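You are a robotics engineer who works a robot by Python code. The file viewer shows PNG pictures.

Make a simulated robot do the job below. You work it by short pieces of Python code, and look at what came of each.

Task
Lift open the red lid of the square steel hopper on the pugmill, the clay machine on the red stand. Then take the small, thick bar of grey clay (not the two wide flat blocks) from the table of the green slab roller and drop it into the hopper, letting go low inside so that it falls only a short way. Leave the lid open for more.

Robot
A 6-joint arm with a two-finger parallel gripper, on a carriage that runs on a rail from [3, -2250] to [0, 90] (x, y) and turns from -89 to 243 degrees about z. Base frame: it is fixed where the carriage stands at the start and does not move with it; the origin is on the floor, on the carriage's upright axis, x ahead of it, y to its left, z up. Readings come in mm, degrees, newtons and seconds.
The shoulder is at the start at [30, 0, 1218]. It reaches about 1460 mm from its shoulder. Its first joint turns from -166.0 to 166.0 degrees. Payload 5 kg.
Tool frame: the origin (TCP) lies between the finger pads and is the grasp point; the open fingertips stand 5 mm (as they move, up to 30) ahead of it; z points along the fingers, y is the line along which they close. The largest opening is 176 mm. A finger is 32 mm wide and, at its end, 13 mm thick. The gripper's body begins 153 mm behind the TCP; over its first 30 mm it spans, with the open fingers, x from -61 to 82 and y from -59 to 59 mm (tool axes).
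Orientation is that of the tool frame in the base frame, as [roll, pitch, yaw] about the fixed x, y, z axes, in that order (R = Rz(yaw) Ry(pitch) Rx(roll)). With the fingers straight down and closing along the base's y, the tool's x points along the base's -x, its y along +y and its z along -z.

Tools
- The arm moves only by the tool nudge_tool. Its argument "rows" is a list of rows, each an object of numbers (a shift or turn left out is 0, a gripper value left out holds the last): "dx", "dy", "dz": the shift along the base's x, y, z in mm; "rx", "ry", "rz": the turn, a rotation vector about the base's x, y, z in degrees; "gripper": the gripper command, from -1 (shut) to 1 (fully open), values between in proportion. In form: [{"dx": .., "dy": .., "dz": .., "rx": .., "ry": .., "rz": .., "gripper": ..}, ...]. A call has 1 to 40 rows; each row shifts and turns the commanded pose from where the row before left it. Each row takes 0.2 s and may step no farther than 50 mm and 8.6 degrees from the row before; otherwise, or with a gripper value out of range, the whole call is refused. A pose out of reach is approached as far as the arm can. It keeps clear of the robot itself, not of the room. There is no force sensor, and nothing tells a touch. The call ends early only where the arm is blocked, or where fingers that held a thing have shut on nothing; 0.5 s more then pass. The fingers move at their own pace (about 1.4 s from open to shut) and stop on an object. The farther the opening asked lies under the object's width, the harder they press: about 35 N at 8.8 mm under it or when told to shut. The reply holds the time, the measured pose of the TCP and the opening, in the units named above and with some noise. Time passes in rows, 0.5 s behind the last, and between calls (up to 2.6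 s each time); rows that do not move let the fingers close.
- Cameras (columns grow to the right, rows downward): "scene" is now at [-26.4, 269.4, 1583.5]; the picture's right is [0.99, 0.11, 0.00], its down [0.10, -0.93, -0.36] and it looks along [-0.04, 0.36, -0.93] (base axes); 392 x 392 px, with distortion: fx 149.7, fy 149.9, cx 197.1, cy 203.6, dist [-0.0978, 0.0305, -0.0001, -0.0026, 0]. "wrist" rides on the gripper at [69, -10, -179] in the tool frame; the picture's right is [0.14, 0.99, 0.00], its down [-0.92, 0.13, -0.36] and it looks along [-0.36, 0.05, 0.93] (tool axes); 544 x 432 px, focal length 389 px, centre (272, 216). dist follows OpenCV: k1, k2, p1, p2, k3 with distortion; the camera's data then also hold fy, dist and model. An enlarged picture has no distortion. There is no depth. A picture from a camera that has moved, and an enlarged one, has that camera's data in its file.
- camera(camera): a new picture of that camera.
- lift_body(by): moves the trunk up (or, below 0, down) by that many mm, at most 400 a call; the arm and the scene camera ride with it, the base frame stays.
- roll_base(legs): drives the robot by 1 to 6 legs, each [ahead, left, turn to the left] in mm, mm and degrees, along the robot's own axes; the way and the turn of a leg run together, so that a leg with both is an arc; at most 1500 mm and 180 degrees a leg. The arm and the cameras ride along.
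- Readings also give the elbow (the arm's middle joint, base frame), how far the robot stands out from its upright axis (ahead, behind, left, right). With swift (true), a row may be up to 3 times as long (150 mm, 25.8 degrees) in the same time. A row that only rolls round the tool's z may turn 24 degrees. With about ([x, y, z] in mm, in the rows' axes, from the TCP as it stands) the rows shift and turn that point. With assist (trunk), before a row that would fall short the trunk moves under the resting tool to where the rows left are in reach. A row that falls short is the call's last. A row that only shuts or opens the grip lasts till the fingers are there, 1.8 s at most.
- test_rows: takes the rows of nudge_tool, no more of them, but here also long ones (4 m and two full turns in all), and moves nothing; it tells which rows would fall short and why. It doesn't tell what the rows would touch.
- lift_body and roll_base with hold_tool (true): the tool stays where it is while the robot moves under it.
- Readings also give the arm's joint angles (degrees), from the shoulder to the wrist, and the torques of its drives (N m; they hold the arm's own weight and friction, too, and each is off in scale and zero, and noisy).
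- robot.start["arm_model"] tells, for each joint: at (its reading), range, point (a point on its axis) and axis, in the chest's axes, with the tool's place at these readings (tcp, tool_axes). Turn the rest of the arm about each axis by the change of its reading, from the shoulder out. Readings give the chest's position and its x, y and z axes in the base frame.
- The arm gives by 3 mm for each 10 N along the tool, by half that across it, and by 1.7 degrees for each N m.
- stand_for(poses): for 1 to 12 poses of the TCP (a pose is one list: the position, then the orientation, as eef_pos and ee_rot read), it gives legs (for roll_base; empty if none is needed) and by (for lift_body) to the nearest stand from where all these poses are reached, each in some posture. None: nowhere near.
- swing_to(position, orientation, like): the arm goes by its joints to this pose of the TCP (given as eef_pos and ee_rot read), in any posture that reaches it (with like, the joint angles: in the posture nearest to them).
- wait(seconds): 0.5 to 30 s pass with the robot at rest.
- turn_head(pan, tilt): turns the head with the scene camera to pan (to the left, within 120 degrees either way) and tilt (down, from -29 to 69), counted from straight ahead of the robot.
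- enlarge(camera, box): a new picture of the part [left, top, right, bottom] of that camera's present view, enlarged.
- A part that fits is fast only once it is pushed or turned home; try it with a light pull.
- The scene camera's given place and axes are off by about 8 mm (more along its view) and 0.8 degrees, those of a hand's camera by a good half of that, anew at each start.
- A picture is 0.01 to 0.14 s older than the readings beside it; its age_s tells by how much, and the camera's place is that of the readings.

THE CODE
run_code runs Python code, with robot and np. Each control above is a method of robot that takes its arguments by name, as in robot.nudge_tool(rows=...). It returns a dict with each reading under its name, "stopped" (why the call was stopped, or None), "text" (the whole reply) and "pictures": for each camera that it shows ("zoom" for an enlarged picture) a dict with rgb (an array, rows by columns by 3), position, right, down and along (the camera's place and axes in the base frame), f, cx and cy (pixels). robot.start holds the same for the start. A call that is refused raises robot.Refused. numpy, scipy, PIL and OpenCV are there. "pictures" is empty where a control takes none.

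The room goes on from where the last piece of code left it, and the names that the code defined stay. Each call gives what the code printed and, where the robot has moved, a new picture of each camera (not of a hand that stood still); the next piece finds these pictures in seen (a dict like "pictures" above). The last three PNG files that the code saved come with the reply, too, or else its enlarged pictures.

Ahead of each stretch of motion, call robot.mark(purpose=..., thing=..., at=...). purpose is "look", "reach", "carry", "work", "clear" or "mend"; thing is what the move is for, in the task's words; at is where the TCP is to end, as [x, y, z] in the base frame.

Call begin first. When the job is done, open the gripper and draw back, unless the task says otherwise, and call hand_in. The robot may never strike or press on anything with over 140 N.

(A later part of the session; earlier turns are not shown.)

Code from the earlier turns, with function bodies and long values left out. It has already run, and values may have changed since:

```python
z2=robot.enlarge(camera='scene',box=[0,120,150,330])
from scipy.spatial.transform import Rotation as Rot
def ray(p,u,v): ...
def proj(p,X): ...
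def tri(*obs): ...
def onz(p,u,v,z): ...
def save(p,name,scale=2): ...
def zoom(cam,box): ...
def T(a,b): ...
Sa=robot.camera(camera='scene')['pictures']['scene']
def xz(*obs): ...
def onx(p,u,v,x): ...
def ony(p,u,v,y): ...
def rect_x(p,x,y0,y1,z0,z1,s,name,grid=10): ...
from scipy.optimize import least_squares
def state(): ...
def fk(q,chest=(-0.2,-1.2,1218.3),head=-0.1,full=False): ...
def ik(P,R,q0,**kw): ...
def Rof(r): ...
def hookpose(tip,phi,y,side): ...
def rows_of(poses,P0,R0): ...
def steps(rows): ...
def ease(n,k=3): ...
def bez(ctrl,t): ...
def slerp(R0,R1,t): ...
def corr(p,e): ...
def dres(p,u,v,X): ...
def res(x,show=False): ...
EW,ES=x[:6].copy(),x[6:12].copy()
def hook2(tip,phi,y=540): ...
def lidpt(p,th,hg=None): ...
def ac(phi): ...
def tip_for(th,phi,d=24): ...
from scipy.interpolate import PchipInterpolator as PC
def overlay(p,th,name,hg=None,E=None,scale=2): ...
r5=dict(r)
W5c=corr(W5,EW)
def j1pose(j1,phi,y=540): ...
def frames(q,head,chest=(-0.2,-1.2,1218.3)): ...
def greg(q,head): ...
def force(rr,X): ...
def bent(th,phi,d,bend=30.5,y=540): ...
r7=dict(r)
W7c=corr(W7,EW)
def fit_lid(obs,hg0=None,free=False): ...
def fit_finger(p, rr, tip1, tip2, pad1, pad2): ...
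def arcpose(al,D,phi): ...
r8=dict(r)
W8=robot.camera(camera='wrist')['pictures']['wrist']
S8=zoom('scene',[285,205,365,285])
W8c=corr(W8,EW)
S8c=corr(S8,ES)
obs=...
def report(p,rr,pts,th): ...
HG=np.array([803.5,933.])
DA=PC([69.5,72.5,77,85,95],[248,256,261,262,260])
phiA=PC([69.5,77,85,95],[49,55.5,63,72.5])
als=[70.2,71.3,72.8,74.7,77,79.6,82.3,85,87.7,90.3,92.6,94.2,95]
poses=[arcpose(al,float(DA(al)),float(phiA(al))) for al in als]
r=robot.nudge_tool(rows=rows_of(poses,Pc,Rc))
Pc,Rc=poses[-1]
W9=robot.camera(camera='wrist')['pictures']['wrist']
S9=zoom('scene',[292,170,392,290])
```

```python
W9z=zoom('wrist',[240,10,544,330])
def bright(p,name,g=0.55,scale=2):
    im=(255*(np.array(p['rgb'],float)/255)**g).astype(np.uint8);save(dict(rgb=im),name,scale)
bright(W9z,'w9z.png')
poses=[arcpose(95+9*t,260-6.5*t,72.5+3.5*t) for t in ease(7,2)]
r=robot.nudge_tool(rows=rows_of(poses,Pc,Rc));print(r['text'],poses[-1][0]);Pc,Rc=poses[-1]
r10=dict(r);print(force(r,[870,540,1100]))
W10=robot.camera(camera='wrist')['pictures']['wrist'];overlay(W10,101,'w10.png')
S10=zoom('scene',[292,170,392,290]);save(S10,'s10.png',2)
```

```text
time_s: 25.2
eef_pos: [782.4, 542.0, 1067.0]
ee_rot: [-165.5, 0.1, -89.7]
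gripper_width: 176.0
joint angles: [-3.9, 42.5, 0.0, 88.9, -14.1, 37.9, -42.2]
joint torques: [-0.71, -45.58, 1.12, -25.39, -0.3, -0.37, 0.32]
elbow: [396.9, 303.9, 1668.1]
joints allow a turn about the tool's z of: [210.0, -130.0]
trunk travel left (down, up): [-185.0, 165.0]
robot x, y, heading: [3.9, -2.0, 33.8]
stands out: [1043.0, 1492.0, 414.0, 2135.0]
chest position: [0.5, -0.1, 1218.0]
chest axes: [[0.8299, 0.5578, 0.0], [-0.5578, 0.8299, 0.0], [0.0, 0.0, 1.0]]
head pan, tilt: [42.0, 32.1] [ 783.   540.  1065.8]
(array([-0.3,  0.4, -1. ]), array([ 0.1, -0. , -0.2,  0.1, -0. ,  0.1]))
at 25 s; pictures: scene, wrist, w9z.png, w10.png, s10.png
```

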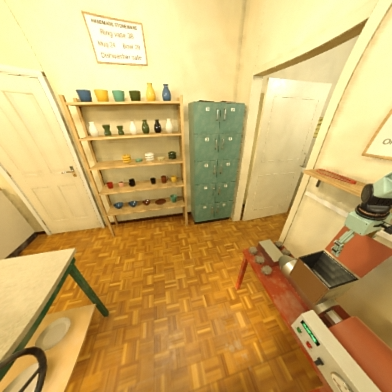

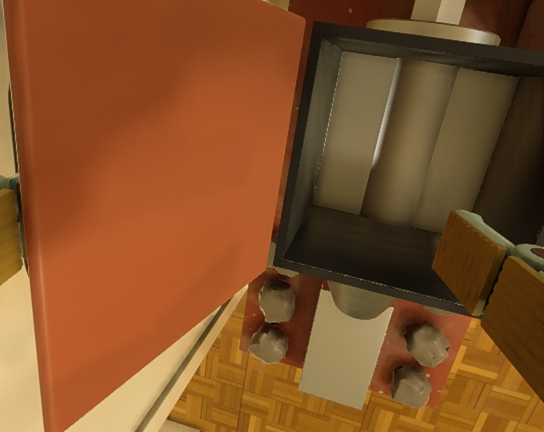

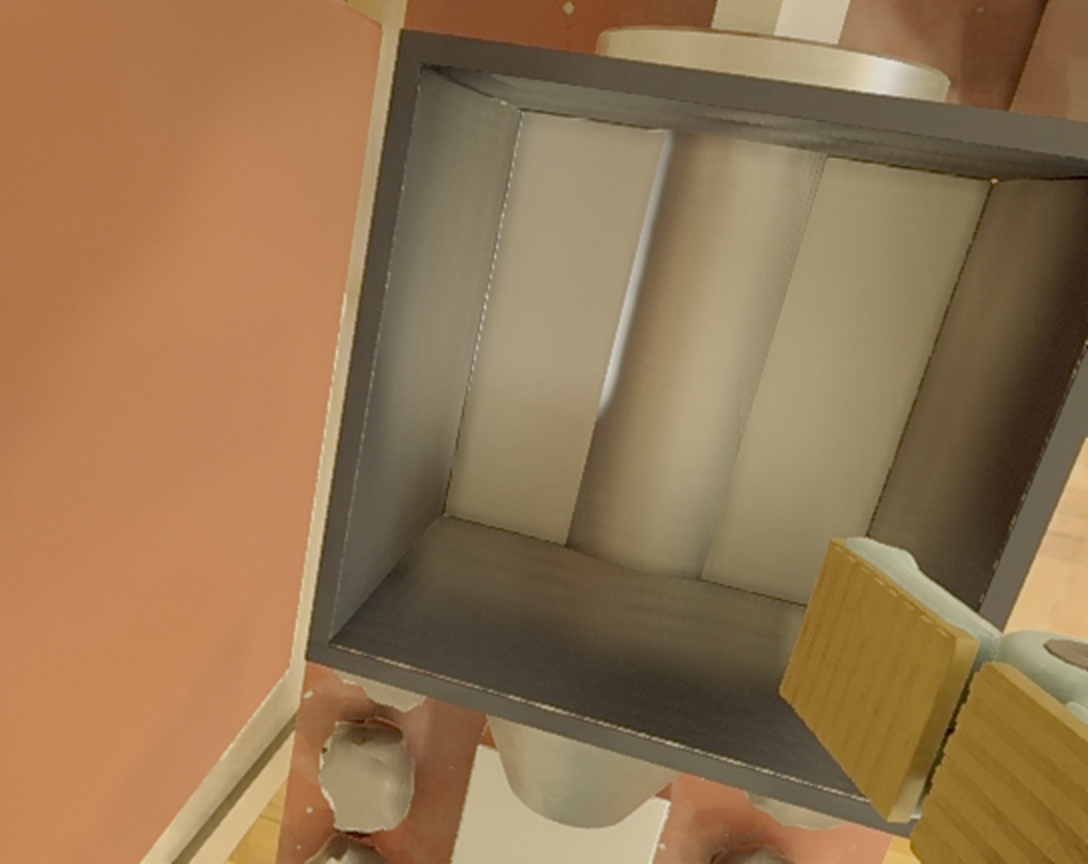

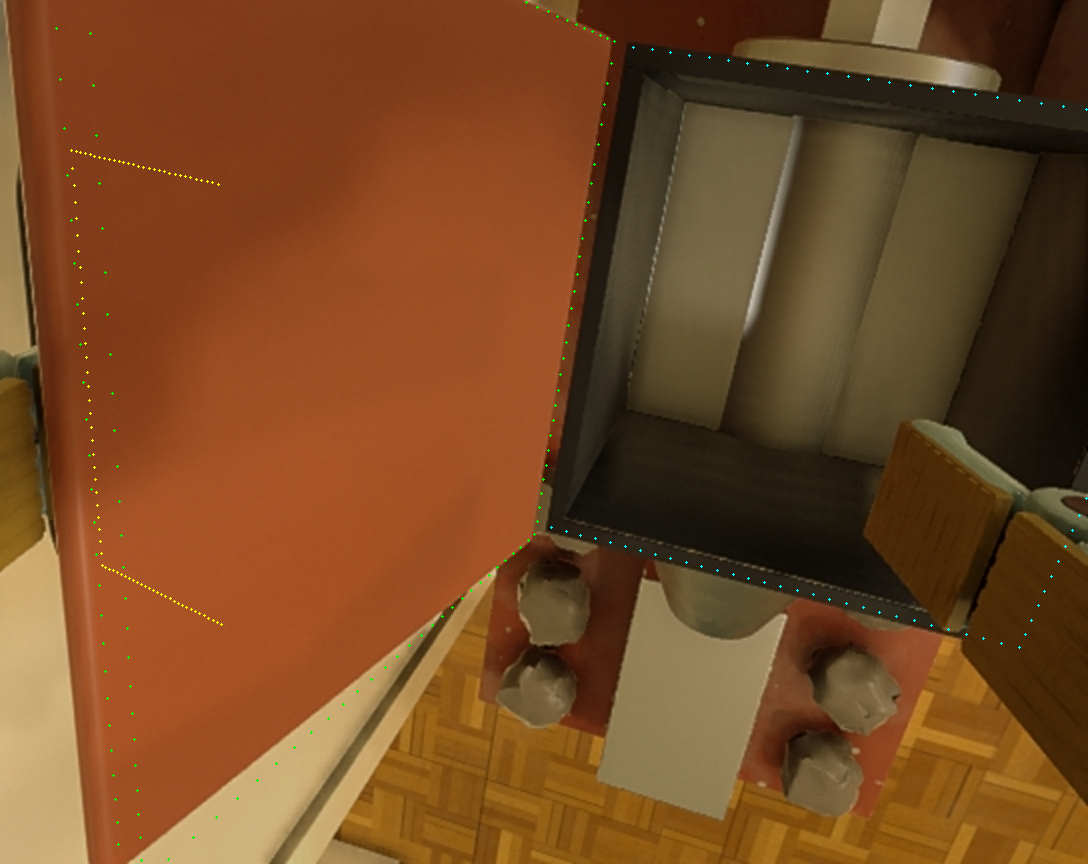

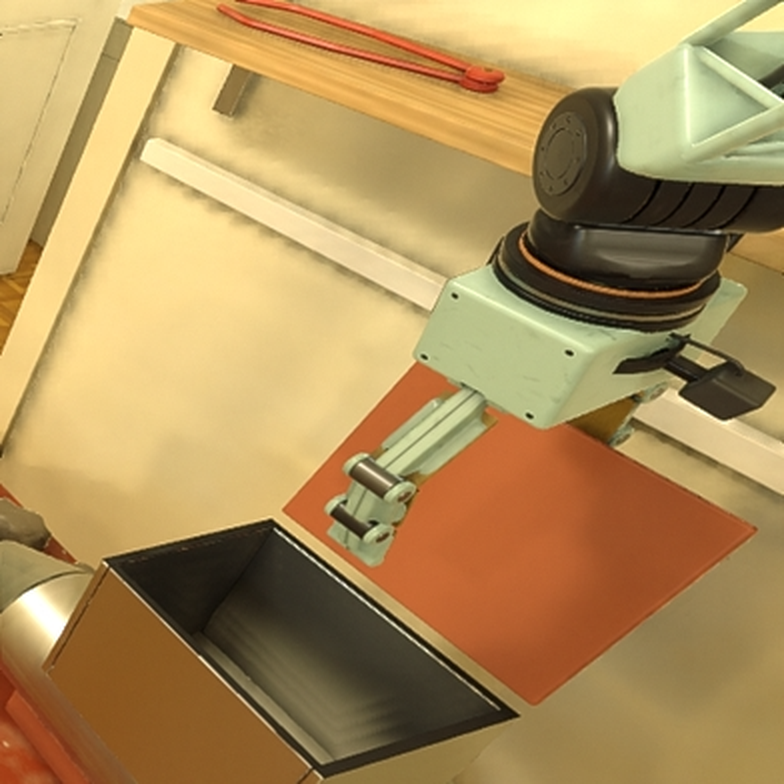

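```python
W10c=corr(W10,EW);S10c=corr(S10,ES);W9zc=corr(W9z,EW)
obs=[(W10c,14/2,100/2,(599.8,None,938.4)),(W10c,74/2,700/2,(599.8,None,938.4)),(S10c,757/2,529/2,(599.8,441.7,937.9))]
th=fit_lid(obs);print(th);th=th[0][0]
a,c=ac(75.5);tip=np.array(r['eef_pos'])[[0,2]]+4*a+89.8*c
for n,p in dict(edge=(599.5,938.7),bar=(629,979.5)).items():
    e=lidpt(p,th)-tip;print(n,lidpt(p,th),'along',round(-e@a,1),'perp',round(e@c,1))
print('tip',tip)
print('rim outer',onz(W9zc,401/2,30/2,928.5),onz(W9zc,307/2,660/2,928.5),'inner',onz(W9zc,421/2,66/2,928.5),onz(W9zc,329/2,642/2,928.5),onz(W8c,903/2,729/2,928.5),onz(W8c,924/2,768/2,928.5))
print('floor corners',tri((W9zc,445/2,516/2),(W8c,698/2,436/2),(W7c,626/2,433/2)),tri((W9zc,522/2,111/2),(W8c,768/2,113/2),(W10c,685/2,102/2)))
print('barrel edges',[ony(W9zc,u/2,v/2,631) for u,v in [(445,516),(567,546),(635,572),(702,579),(800,604)]])
Wz=zoom('wrist',[0,160,110,290]);bright(Wz,'wz.png',0.8)
```

```text
(array([104.3, 803.5, 933. ]), array([ 0.7,  0.3, -1. , -0.3, -2. ,  0. ,  0. ]))
edge [ 859.5 1129.3] along 45.0 perp 0.4
bar [ 891.7 1090.6] along -0.5 perp 21.9
tip [ 870.3 1085.6]
rim outer [798.9 440.1 928.5] [798.  640.3 928.5] inner [791.5 448.4 928.5] [791.2 631.1 928.5] [609.7 632.7 928.5] [600.3 641.5 928.5]
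floor corners (array([789.3, 631.5, 766.4]), [0.5, 1.4, 1.0]) (array([789.8, 449.6, 773.2]), [1.1, 0.7, 0.9])
barrel edges [array([788.5, 631. , 767.5]), array([729. , 631. , 766.4]), array([696.2, 631. , 778.5]), array([666.6, 631. , 765. ]), array([623.5, 631. , 765.5])]
at 25 s; pictures: wz.png
```

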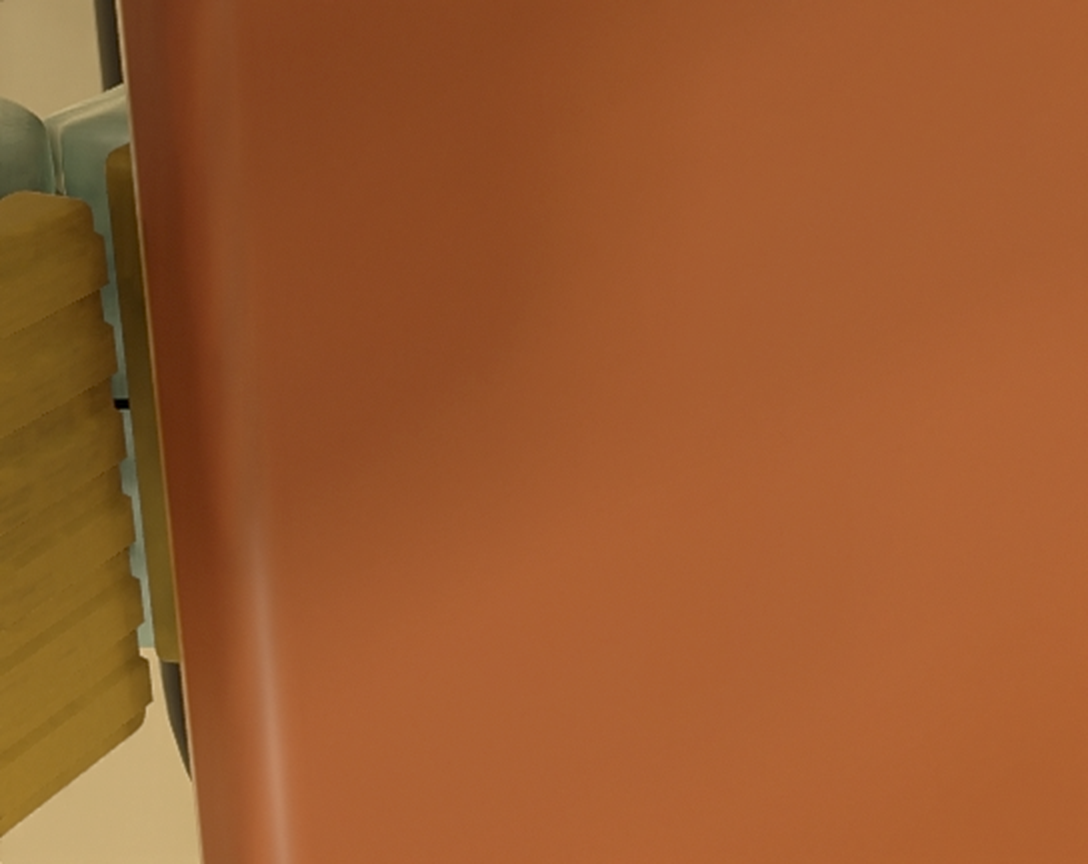

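```python
a,c=ac(76);tip0=Pc[[0,2]]+4*a+89.8*c;print(tip0)
poses=[hook2(t,ph) for t,ph in [((871.5,1088),75.3),((872.5,1094),74),((876,1099),72.3),((882,1101.5),70.5),((888.5,1101.5),68.7),((894,1100.7),67.2),((897.5,1100),66.3),((899,1099.5),66)]]
r=robot.nudge_tool(rows=rows_of(poses,Pc,Rc));print(r['text'],poses[-1][0]);Pc,Rc=poses[-1]
r11=dict(r)
W11=robot.camera(camera='wrist')['pictures']['wrist'];overlay(W11,110,'w11.png')
S11=zoom('scene',[292,170,392,290]);save(S11,'s11.png',2)
```

```text
[ 871.1 1083.6]
time_s: 27.1
eef_pos: [816.1, 540.9, 1067.1]
ee_rot: [-156.4, 0.0, -89.9]
gripper_width: 176.0
joint angles: [-4.6, 42.4, 0.0, 91.6, -29.6, 30.3, -28.1]
joint torques: [-0.43, -46.08, 1.26, -25.88, -0.69, -0.53, 0.27]
elbow: [397.3, 308.9, 1668.4]
joints allow a turn about the tool's z of: [200.0, -140.0]
trunk travel left (down, up): [-185.0, 165.0]
robot x, y, heading: [3.9, -2.0, 33.8]
stands out: [1067.0, 1492.0, 414.0, 2135.0]
chest position: [0.7, 0.0, 1218.0]
chest axes: [[0.83, 0.5578, -0.0001], [-0.5578, 0.83, 0.0001], [0.0002, 0.0, 1.0]]
head pan, tilt: [42.0, 32.1] [ 815.3  540.  1066.6]
at 27 s; pictures: scene, wrist, w11.png, s11.png
```

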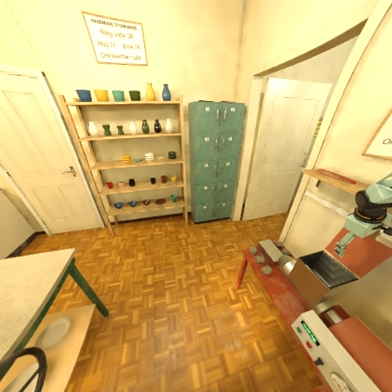

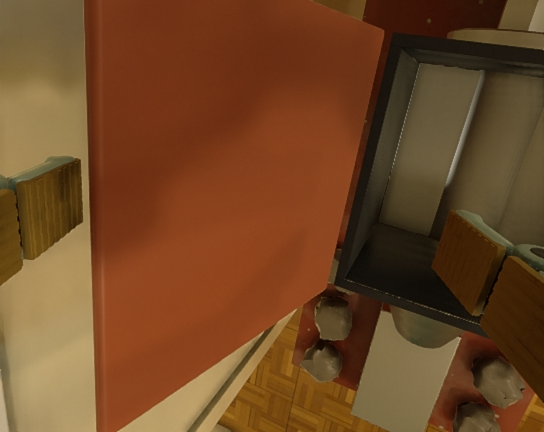

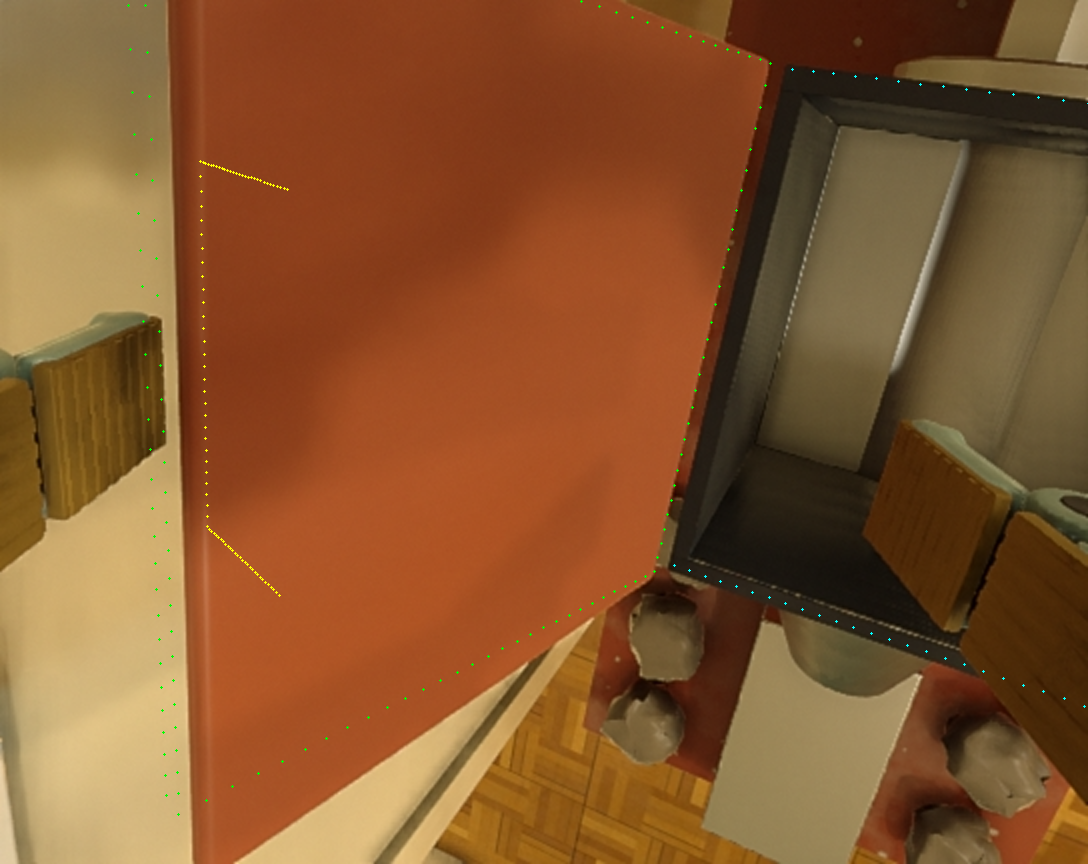

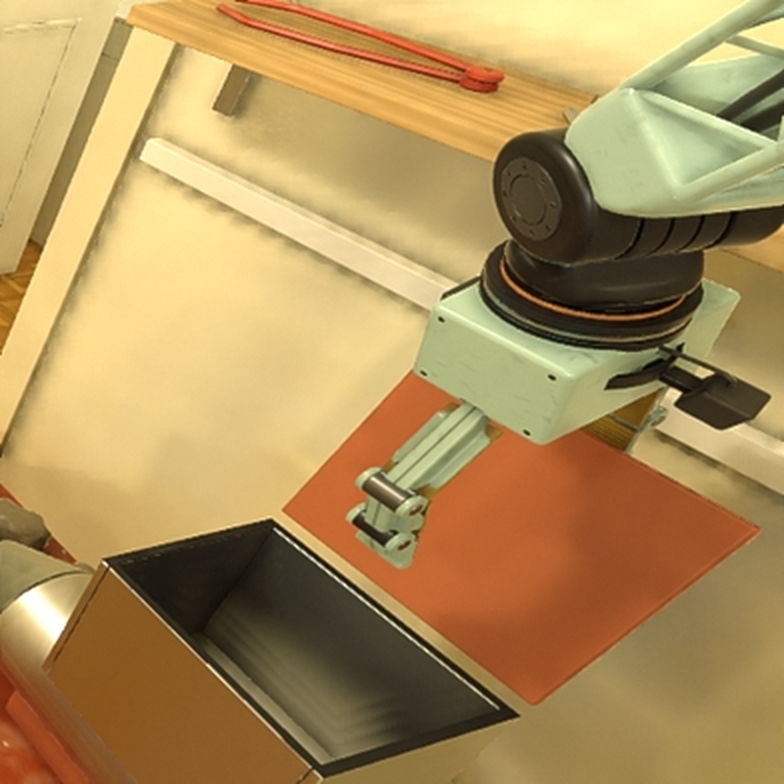

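```python
Sac=corr(Sa,ES);Z2=corr(z2['pictures']['zoom'],ES)
Sn=corr(seen['scene'],ES)
ft=onz(Sac,140,187,0);print('leg feet',ft,onz(Sac,110,302,0))
print('table corner',tri((Sac,322/3,372/3),(Sn,74.5,249.5)),onx(Sac,322/3,372/3,ft[0]+20))
for z in (850,900,950): print(z,'corner',onz(Sac,322/3,372/3,z),onz(Sac,130/3,362/3,z),'bar',onz(Z2,22,208,z+40),'block',onz(Z2,10,375,z+30))
xw=ft[0]+80
print('wheel',[onx(Z2,u,v,xw) for u,v in [(180,180),(121,195),(216,165),(185,127),(155,233)]])
S12=zoom('scene',[0,230,160,392]);save(S12,'s12.png');save(z2['pictures']['zoom'],'z2.png',2)
```

```text
leg feet [-820.1 1031.4    0. ] [-817.6 -201.6    0. ]
table corner (array([-832.8, 1163.8,  796.1]), [0.5, 0.5]) [-800.1 1126.8  828.2]
850 corner [-778.  1102.1  850. ] [-1295.5  1102.3   850. ] bar [-1029.9   280.3   890. ] block [-837.8  -67.9  880. ]
900 corner [-727.3 1045.6  900. ] [-1209.9  1045.9   900. ] bar [-958.3  279.2  940. ] block [-780.8  -44.5  930. ]
950 corner [-676.6  989.1  950. ] [-1124.4   989.4   950. ] bar [-886.8  278.1  990. ] block [-723.8  -21.   980. ]
wheel [array([-740.1,  427. ,  767.9]), array([-740.1,  339.8,  926.4]), array([-740.1,  527.5,  633.7]), array([-740.1,  589.8,  833.7]), array([-740.1,  256.9,  777.2])]
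at 27 s; pictures: s12.png, z2.png
```

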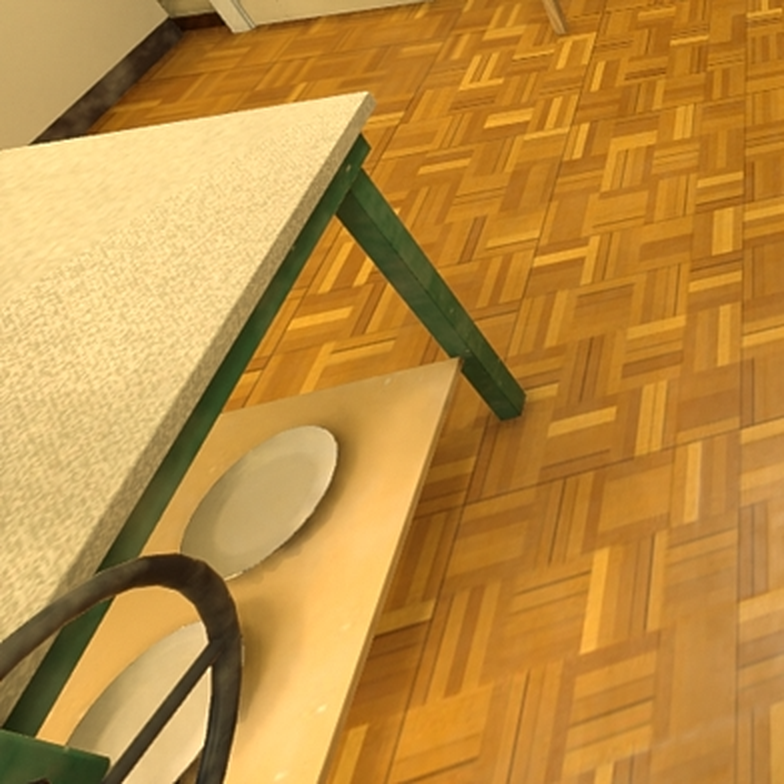

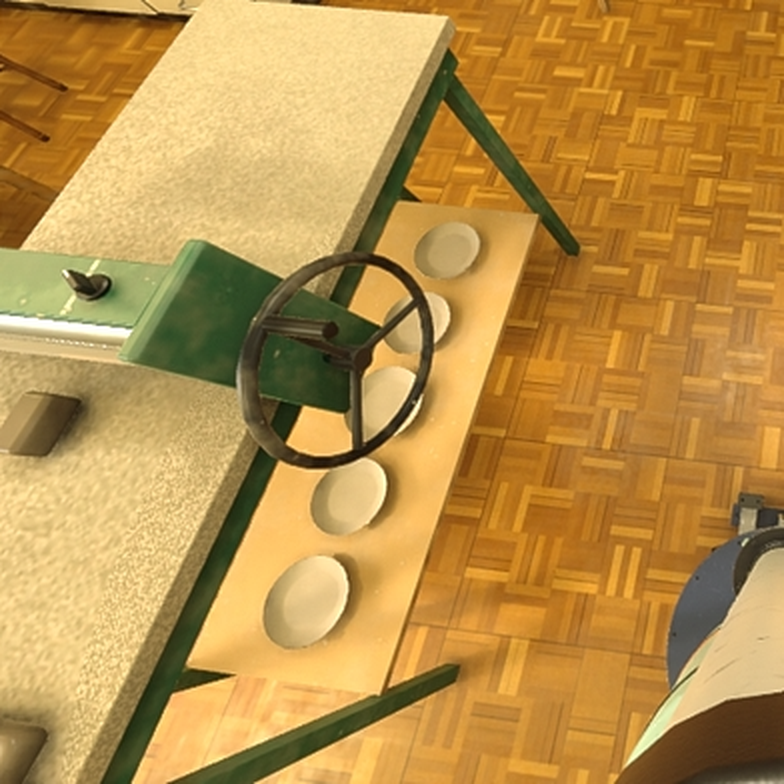

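```python
robot.mark(purpose='clear',thing='red lid of the hopper',at=[660,540,1170])
P1=np.array([660,540,1170.]);R1=hook2((0,0),90)[1]
poses=[]
for t in ease(10,3):
    P=bez([Pc,Pc+[-30,0,75],[740,540,1165],P1],t);ph=66+24*np.clip((t-0.3)/0.7,0,1)
    poses.append((P,hook2((0,0),ph)[1]))
    a,c=ac(ph);T2=P[[0,2]];sh=np.array([833,1292])
    pts=[T2-90*a+107*c,T2-120*a+76*c,T2-105*a+92*c,T2-135*a+60*c]
    print(P,round(ph),'tip',T2+4*a+90*c,'finger-shelf',round(min(np.linalg.norm(np.maximum(sh-q,0)) for q in pts)-11),'body-shelf',round((sh-T2)@c-59))
print(steps(rows_of(poses,Pc,Rc)))
```

```text
[ 812.1  540.  1074.5] 66 tip [ 895.9 1107.4] finger-shelf 62 body-shelf 49
[ 805.1  540.  1089. ] 66 tip [ 889. 1122.] finger-shelf 51 body-shelf 49
[ 793.7  540.  1108.1] 66 tip [ 877.6 1141. ] finger-shelf 36 body-shelf 52
[ 776.4  540.  1128.7] 68 tip [ 861.4 1158.8] finger-shelf 22 body-shelf 55
[ 756.4  540.  1144.6] 73 tip [ 843.6 1167.3] finger-shelf 17 body-shelf 58
[ 733.3  540.  1156.1] 78 tip [ 822.1 1171.3] finger-shelf 18 body-shelf 67
[ 706.8  540.  1163.9] 83 tip [ 796.6 1171.5] finger-shelf 29 body-shelf 82
[ 684.5  540.  1167.7] 86 tip [ 774.6 1169.5] finger-shelf 44 body-shelf 97
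[ 668.4  540.  1169.4] 89 tip [ 758.5 1167.3] finger-shelf 56 body-shelf 108
[ 660.  540. 1170.] 90 tip [ 750. 1166.] finger-shelf 62 body-shelf 114
(np.float64(27.61997047406582), np.float64(4.89795918367348))
at 27 s; pictures: none, as the robot has not moved
```

```python
path=[((896,1107),66),((890,1122),66),((880,1138),66),((862,1147),66.5),((832,1150),69),((800,1153),74),((772,1158),80),((753,1163),85),((743,1165),88.5),((740,1166),90)]
poses=[hook2(t,ph) for t,ph in path]
for (t,ph),(P,R) in zip(path,poses):
    a,c=ac(ph);T2=P[[0,2]];pts=[T2-90*a+107*c,T2-120*a+76*c,T2-105*a+92*c,T2-135*a+60*c]
    print(round(min(np.linalg.norm(np.maximum(sh-q,0)) for q in pts)-11),round((sh-T2)@c-59),end=' | ')
robot.mark(purpose='clear',thing='red lid of the hopper',at=[650,540,1170])
r=robot.nudge_tool(rows=rows_of(poses,Pc,Rc));print(r['text'],poses[-1][0]);Pc,Rc=poses[-1]
r12=dict(r)
W12=robot.camera(camera='wrist')['pictures']['wrist'];overlay(W12,105.5,'w12.png')
S12=zoom('scene',[272,160,392,300]);save(S12,'s12.png',2)
```

```text
62 48 | 50 48 | 38 51 | 35 62 | 41 83 | 50 101 | 61 114 | 68 122 | 71 124 | 71 124 | time_s: 29.7
eef_pos: [649.6, 541.8, 1171.2]
ee_rot: [-180.0, 0.0, -89.5]
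gripper_width: 176.0
joint angles: [-6.1, 34.1, 0.0, 90.0, -0.1, 55.9, -50.3]
joint torques: [-0.29, -41.49, 0.9, -28.03, -0.08, 0.25, 0.31]
elbow: [331.7, 275.6, 1731.2]
joints allow a turn about the tool's z of: [220.0, -120.0]
trunk travel left (down, up): [-185.0, 165.0]
robot x, y, heading: [3.9, -2.0, 33.8]
stands out: [946.0, 1492.0, 414.0, 2135.0]
chest position: [0.5, -0.1, 1218.0]
chest axes: [[0.83, 0.5578, 0.0], [-0.5578, 0.83, 0.0], [0.0, 0.0, 1.0]]
head pan, tilt: [42.0, 32.1] [ 650.2  540.  1170. ]
at 30 s; pictures: scene, wrist, w12.png, s12.png
```

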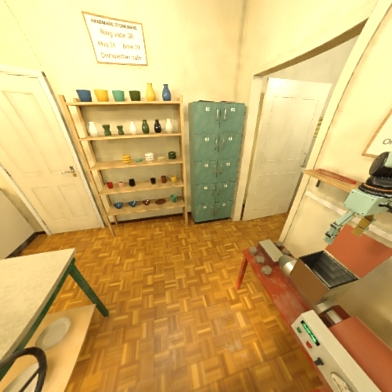

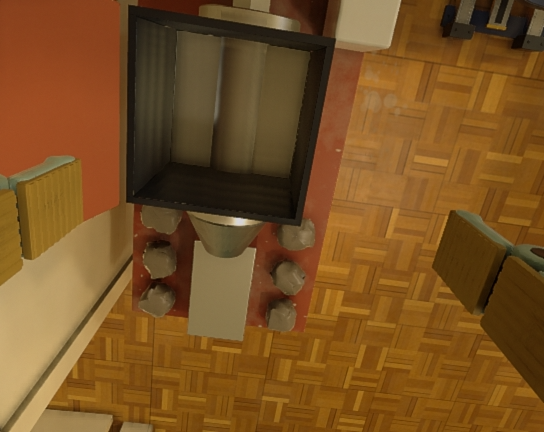

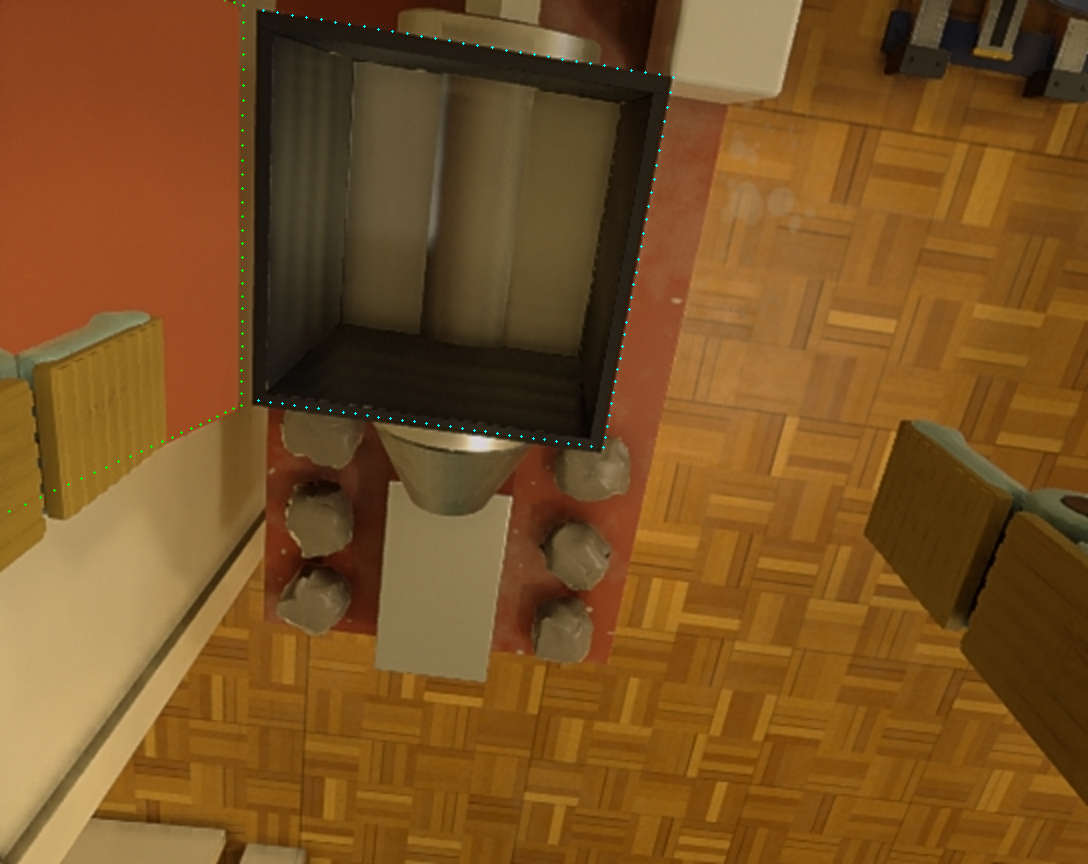

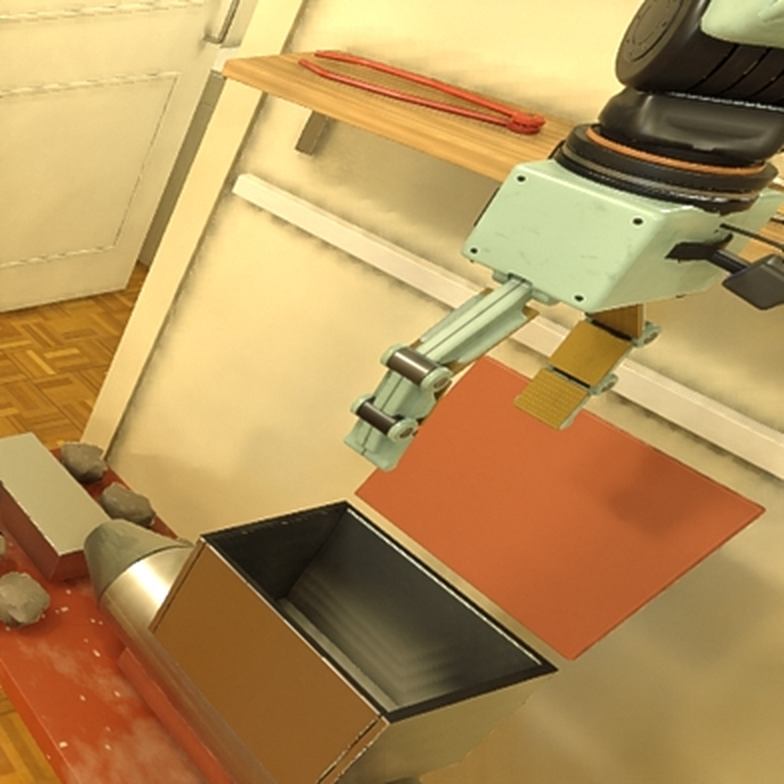

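```python
robot.mark(purpose='reach',thing='small thick bar of grey clay',at=[-1050,280,870])
r=robot.roll_base(legs=[[0,0,124]]);print(r['text'])
r13=dict(r)
S13=robot.camera(camera='scene')['pictures']['scene'];save(S13,'s13.png',3)
W13=robot.camera(camera='wrist')['pictures']['wrist'];save(W13,'w13.png',2)
```

```text
time_s: 35.1
eef_pos: [-817.9, 210.0, 1171.2]
ee_rot: [-179.8, -0.3, 36.2]
gripper_width: 176.0
joint angles: [-6.2, 34.1, 0.0, 90.0, -0.4, 56.0, -50.0]
joint torques: [0.81, -41.62, 1.12, -26.73, -0.04, 0.1, 0.26]
elbow: [-418.3, 108.6, 1731.6]
trunk travel left (down, up): [-185.0, 165.0]
robot x, y, heading: [0.3, -2.2, 159.5]
stands out: [946.0, 991.0, 2371.0, 347.0]
chest position: [0.4, -0.2, 1218.0]
chest axes: [[-0.9377, 0.3474, 0.0], [-0.3474, -0.9377, -0.0003], [-0.0001, -0.0003, 1.0]]
head pan, tilt: [42.1, 32.1]
at 35 s; pictures: scene, wrist, s13.png, w13.png
```

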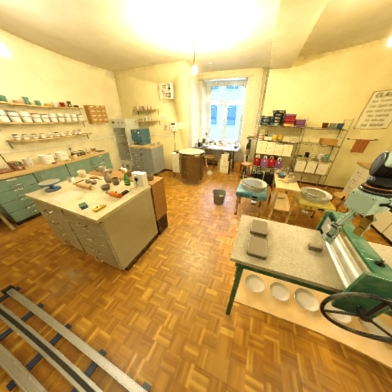

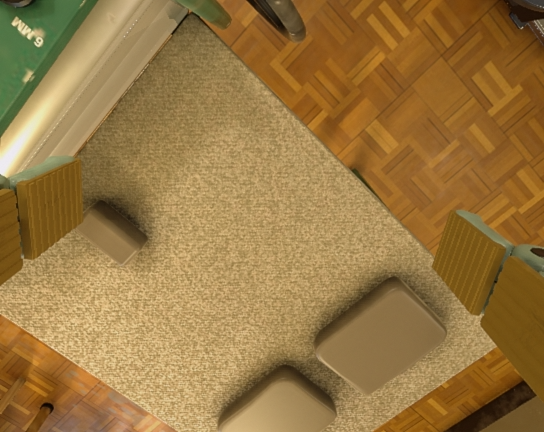

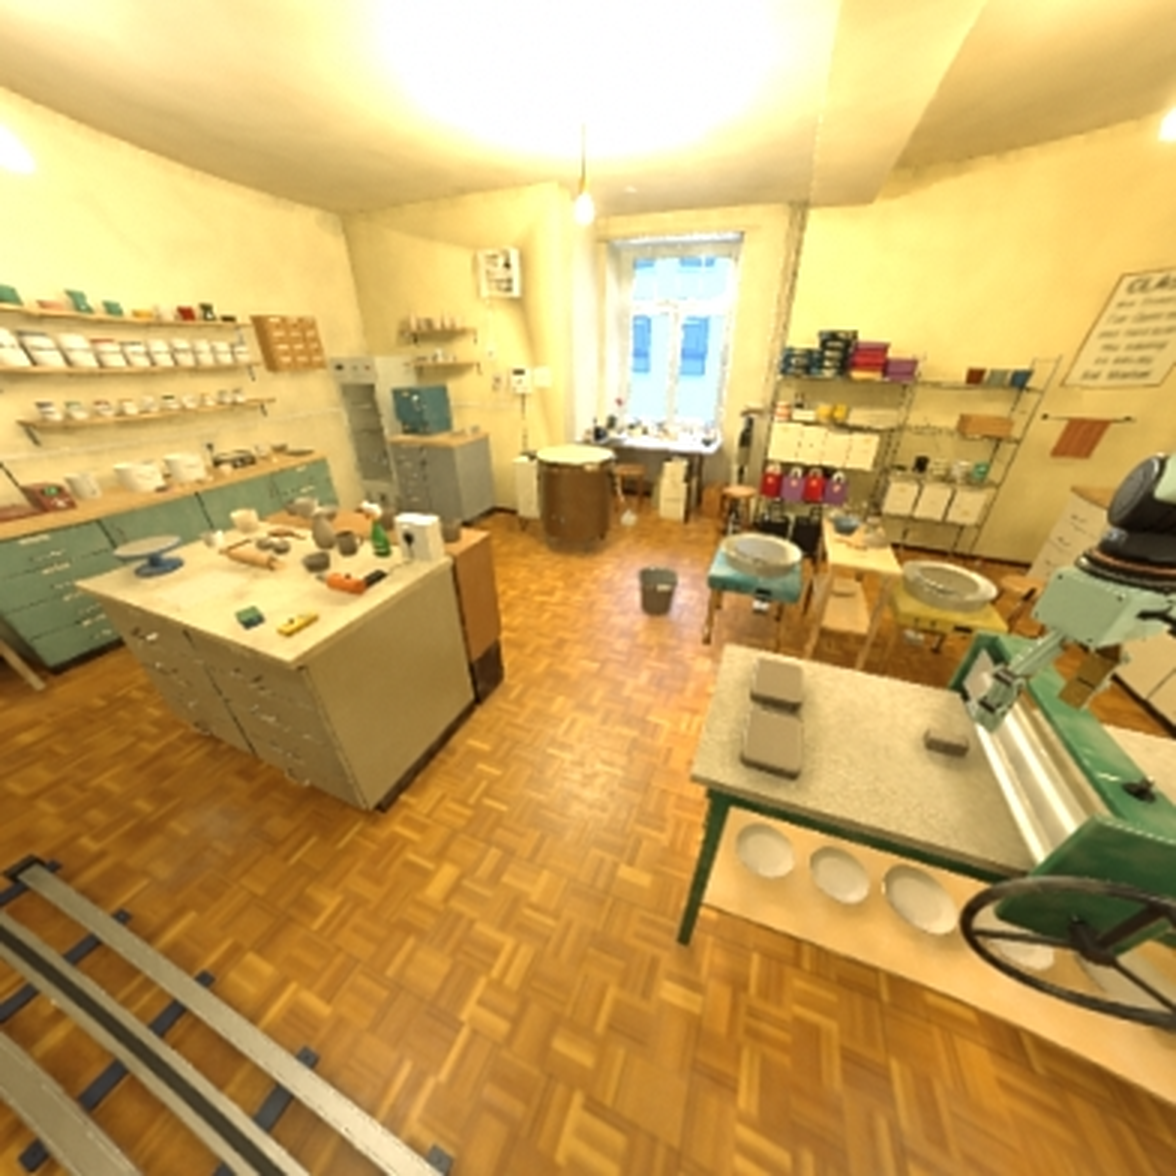

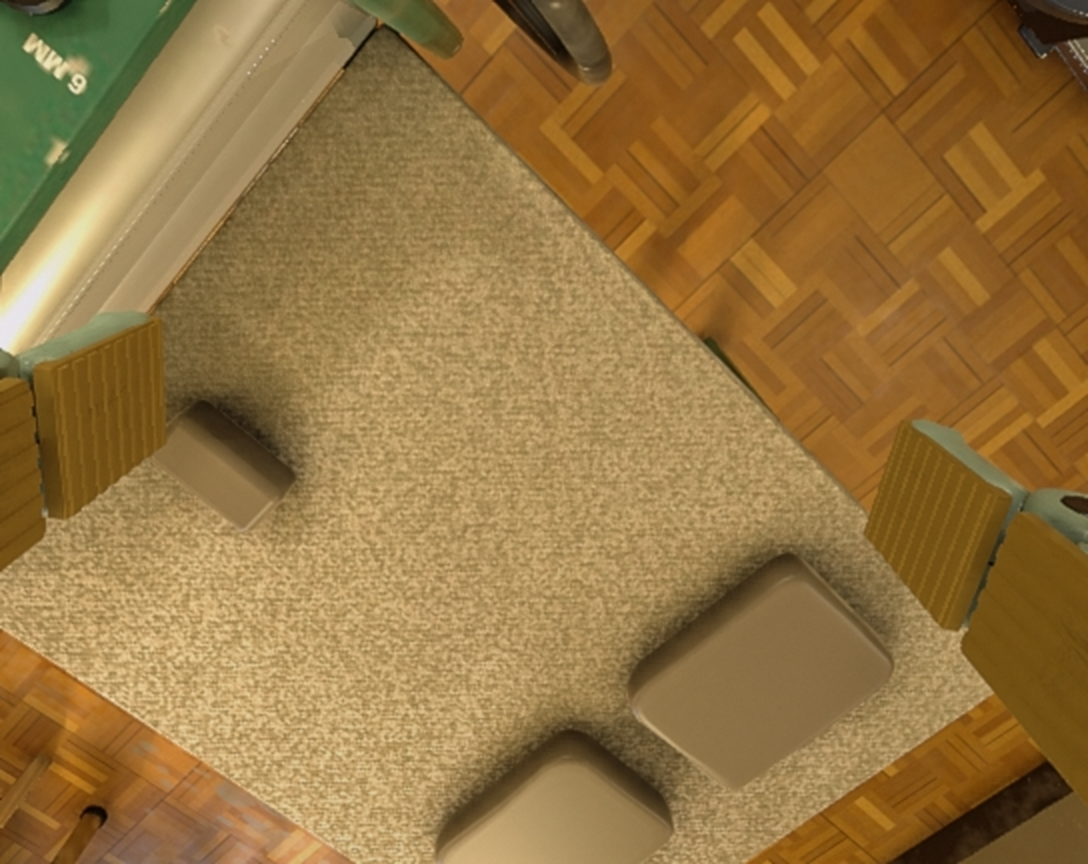

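```python
W13z=zoom('wrist',[65,190,165,275]);save(W13z,'w13z.png')
S13z=zoom('scene',[298,230,334,266]);save(S13z,'s13z.png')
S13r=zoom('scene',[295,200,392,310]);save(S13r,'s13r.png')
```

```text
at 35 s; pictures: w13z.png, s13z.png, s13r.png
```

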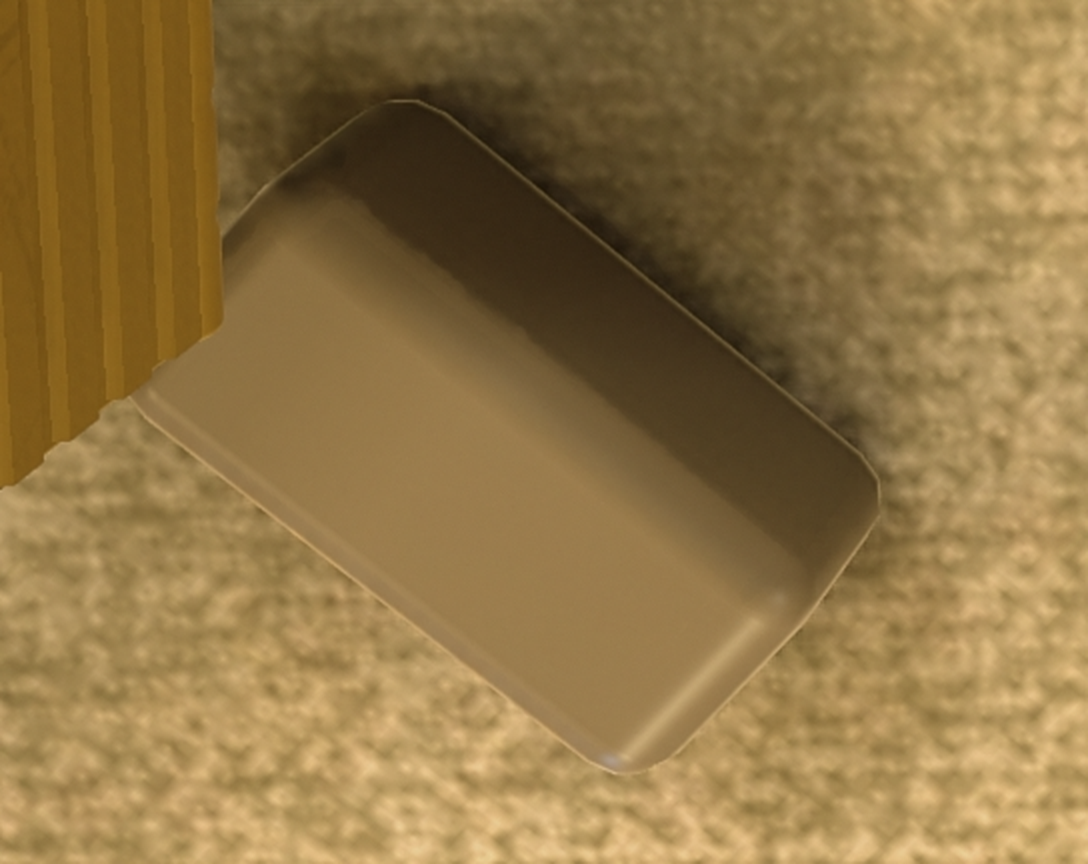

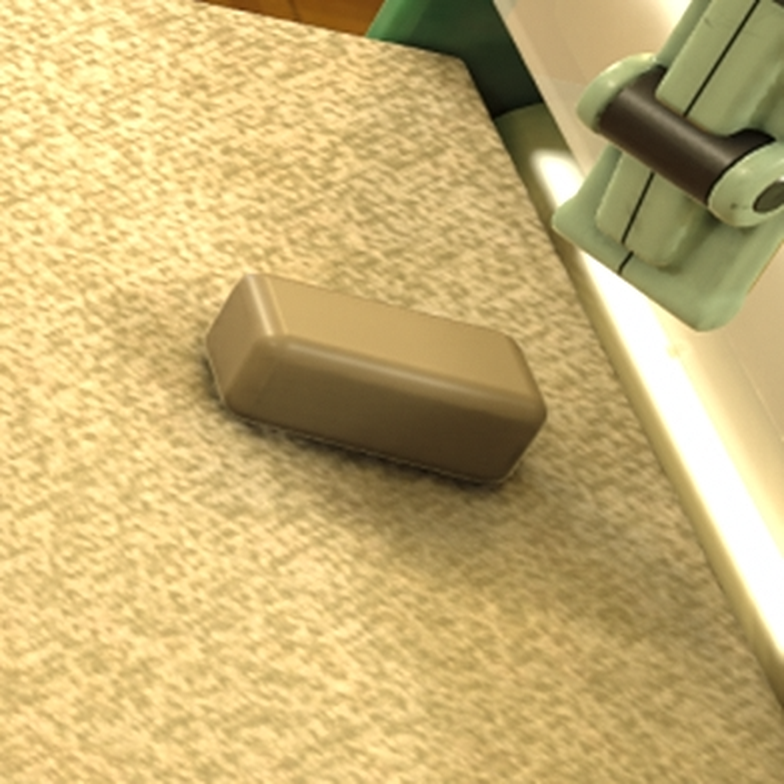

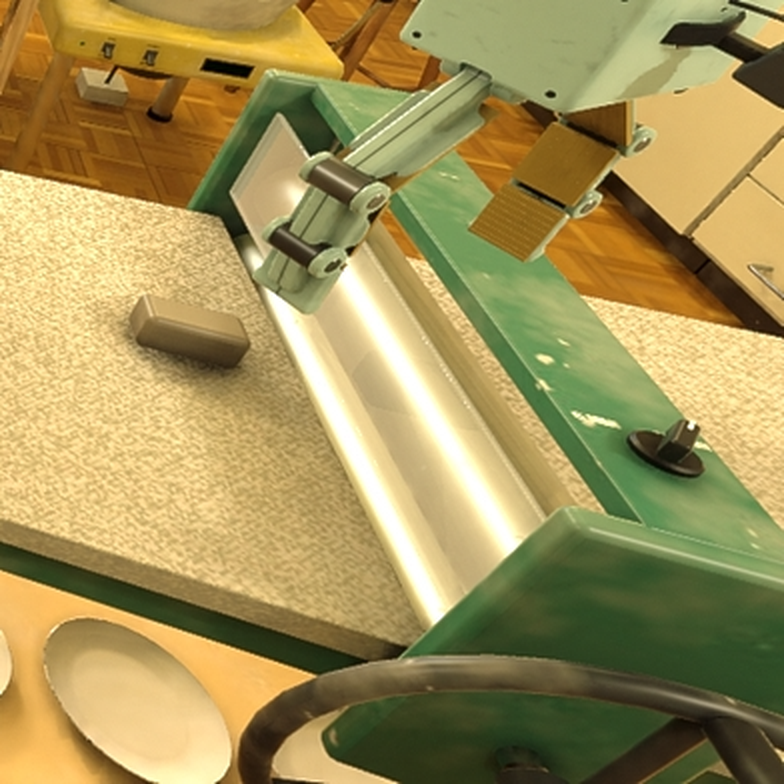

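```python
Wc=corr(W13z,EW);Sc=corr(S13z,ES);W13c=corr(W13,EW);S13rc=corr(S13r,ES)
sil=[(Wc,u/2,v/2) for u,v in [(400,100),(445,113),(650,282),(858,450),(880,495),(806,620),(680,755),(630,773),(585,760),(370,590),(150,420),(262,190),(360,114)]]
sil+=[(Sc,u/2,v/2) for u,v in [(250,274),(380,302),(510,336),(546,405),(520,462),(495,482),(370,451),(240,418),(222,402),(206,340),(228,300)]]
sil+=[(Z2,u/2,v/2) for u,v in [(30,392),(78,399),(66,428),(44,456),(10,454),(12,413)]]
def boxfit(sil,x0,prior=None):
    R_=[ray(p,u,v) for p,u,v in sil]
    def f(x):
        Rz=Rot.from_euler('z',x[3],degrees=True).as_matrix();out=[]
        for o,d in R_:
            t=(x[:3]-o)@d+np.linspace(-70,70,701);Q=(o+t[:,None]*d-x[:3])@Rz
            q=np.abs(Q)-(x[4:7]/2-x[7]);sd=np.linalg.norm(np.maximum(q,0),axis=1)+np.minimum(q.max(1),0)-x[7]
            out.append(sd.min())
        return np.r_[out,(x[7]-7)/3]
    s=least_squares(f,x0,diff_step=None);return s.x,s.fun
bx,fun=boxfit(sil,np.array([-1070,280,850,0,45,90,40,7.]));print(bx,fun)
zt=bx[2]-bx[6]/2;print('table',zt)
print('table end',tri((W13c,382/2,25/2),(S13rc,420/2,640/2)),onz(W13c,191,12.5,zt),onz(W13c,80,150,zt))
def yz(*obs):
    A=[];b=[]
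    for p,u,v in obs:
        o,d=ray(p,u,v);n=np.array([d[2],-d[1]]);n/=np.linalg.norm(n);A.append(n);b.append(n@o[[1,2]])
    return np.linalg.lstsq(np.array(A),np.array(b),rcond=None)[0].round(1)
xf=onz(S13rc,110,108.5,zt);print('far corner',xf)
print('guard far',onx(S13rc,278/2,113/2,xf[0]),onx(S13rc,230/2,192/2,xf[0]),'bridge',onx(S13rc,317/2,85/2,xf[0]),'cheek',onx(S13rc,272/2,75/2,xf[0]-5))
print('guard top',yz((S13rc,139,56.5),(W13c,180/2,165/2)),'bridge',yz((S13rc,520/2,365/2),(W13c,60/2,150/2)))
print('near cheek',onx(S13rc,570/2,512/2,-780))
```

```text
[-1065.6   267.5   869.3     0.3    40.7    82.5    32.5    -1.7] [-1.3  0.4 -0.1 -0.2 -0.2  2.1  2.1 -0.4  1.   0.5  0.3 -0.3 -1.  -0.3  0.3 -0.2  0.5 -0.2  0.2  0.4  0.3  0.2 -0.9 -1.9  0.5  0.4  1.9 -1.1 -1.9 -1.3 -2.9]
table 853.0582760637469
table end (array([-794.1,  359.1,  854.6]), [4.3, 4.3]) [-791.8  363.1  853.1] [-1010.6   364.4   853.1]
far corner [-1298.2   361.2   853.1]
guard far [-1298.2   356.7  1001.6] [-1298.2   356.8   889.6] bridge [-1298.2   373.6  1042.9] cheek [-1303.2   336.4  1042.9]
guard top [358.7 999.4] bridge [ 385.7 1029.7]
near cheek [-780.   344.9 1036. ]
at 35 s; pictures: none, as the robot has not moved
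```

```python
def down(yaw): return Rot.from_euler('xyz',[180,0,yaw],degrees=True).as_matrix()
def gw(w): return w/88-1
P0=np.array(r['eef_pos']);R0=Rof(r)
P1=np.array([-1066,265,965.]);R1=down(90)
poses=[(bez([P0,[-1050,240,1130],P1],t),slerp(R0,R1,min(1,t*1.2)),gw(176-86*min(1,t*1.4))) for t in ease(13,3)]
rows=rows_of(poses,P0,R0);print(steps(rows))
t=robot.test_rows(rows=rows+[dict(dz=-80)]);print(t['text'])
robot.mark(purpose='reach',thing='small thick bar of grey clay',at=[-1066,267,887])
if 'every row' in t['text']:
    r=robot.nudge_tool(rows=rows);print(r['text']);r14=dict(r)
    W14=robot.camera(camera='wrist')['pictures']['wrist'];save(W14,'w14.png')
```

```text
(np.float64(40.43136208440164), np.float64(6.456071336724594))
every row is in reach
time_s: 38.9
eef_pos: [-1067.9, 264.3, 964.2]
ee_rot: [180.0, 0.2, 89.7]
gripper_width: 90.0
joint angles: [-6.6, 67.2, 0.0, 44.4, 0.2, 68.4, -103.6]
joint torques: [-0.98, -58.5, 1.06, -29.41, -0.16, 0.04, 0.2]
elbow: [-625.1, 158.9, 1429.1]
joints allow a turn about the tool's z of: [270.0, -60.0]
trunk travel left (down, up): [-185.0, 165.0]
robot x, y, heading: [0.3, -2.2, 159.4]
stands out: [1166.0, 993.0, 2371.0, 347.0]
chest position: [0.5, 0.0, 1218.0]
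chest axes: [[-0.9375, 0.3481, 0.0001], [-0.3481, -0.9375, 0.0], [0.0, -0.0001, 1.0]]
head pan, tilt: [42.1, 32.1]
at 39 s; pictures: scene, wrist, w14.png
```

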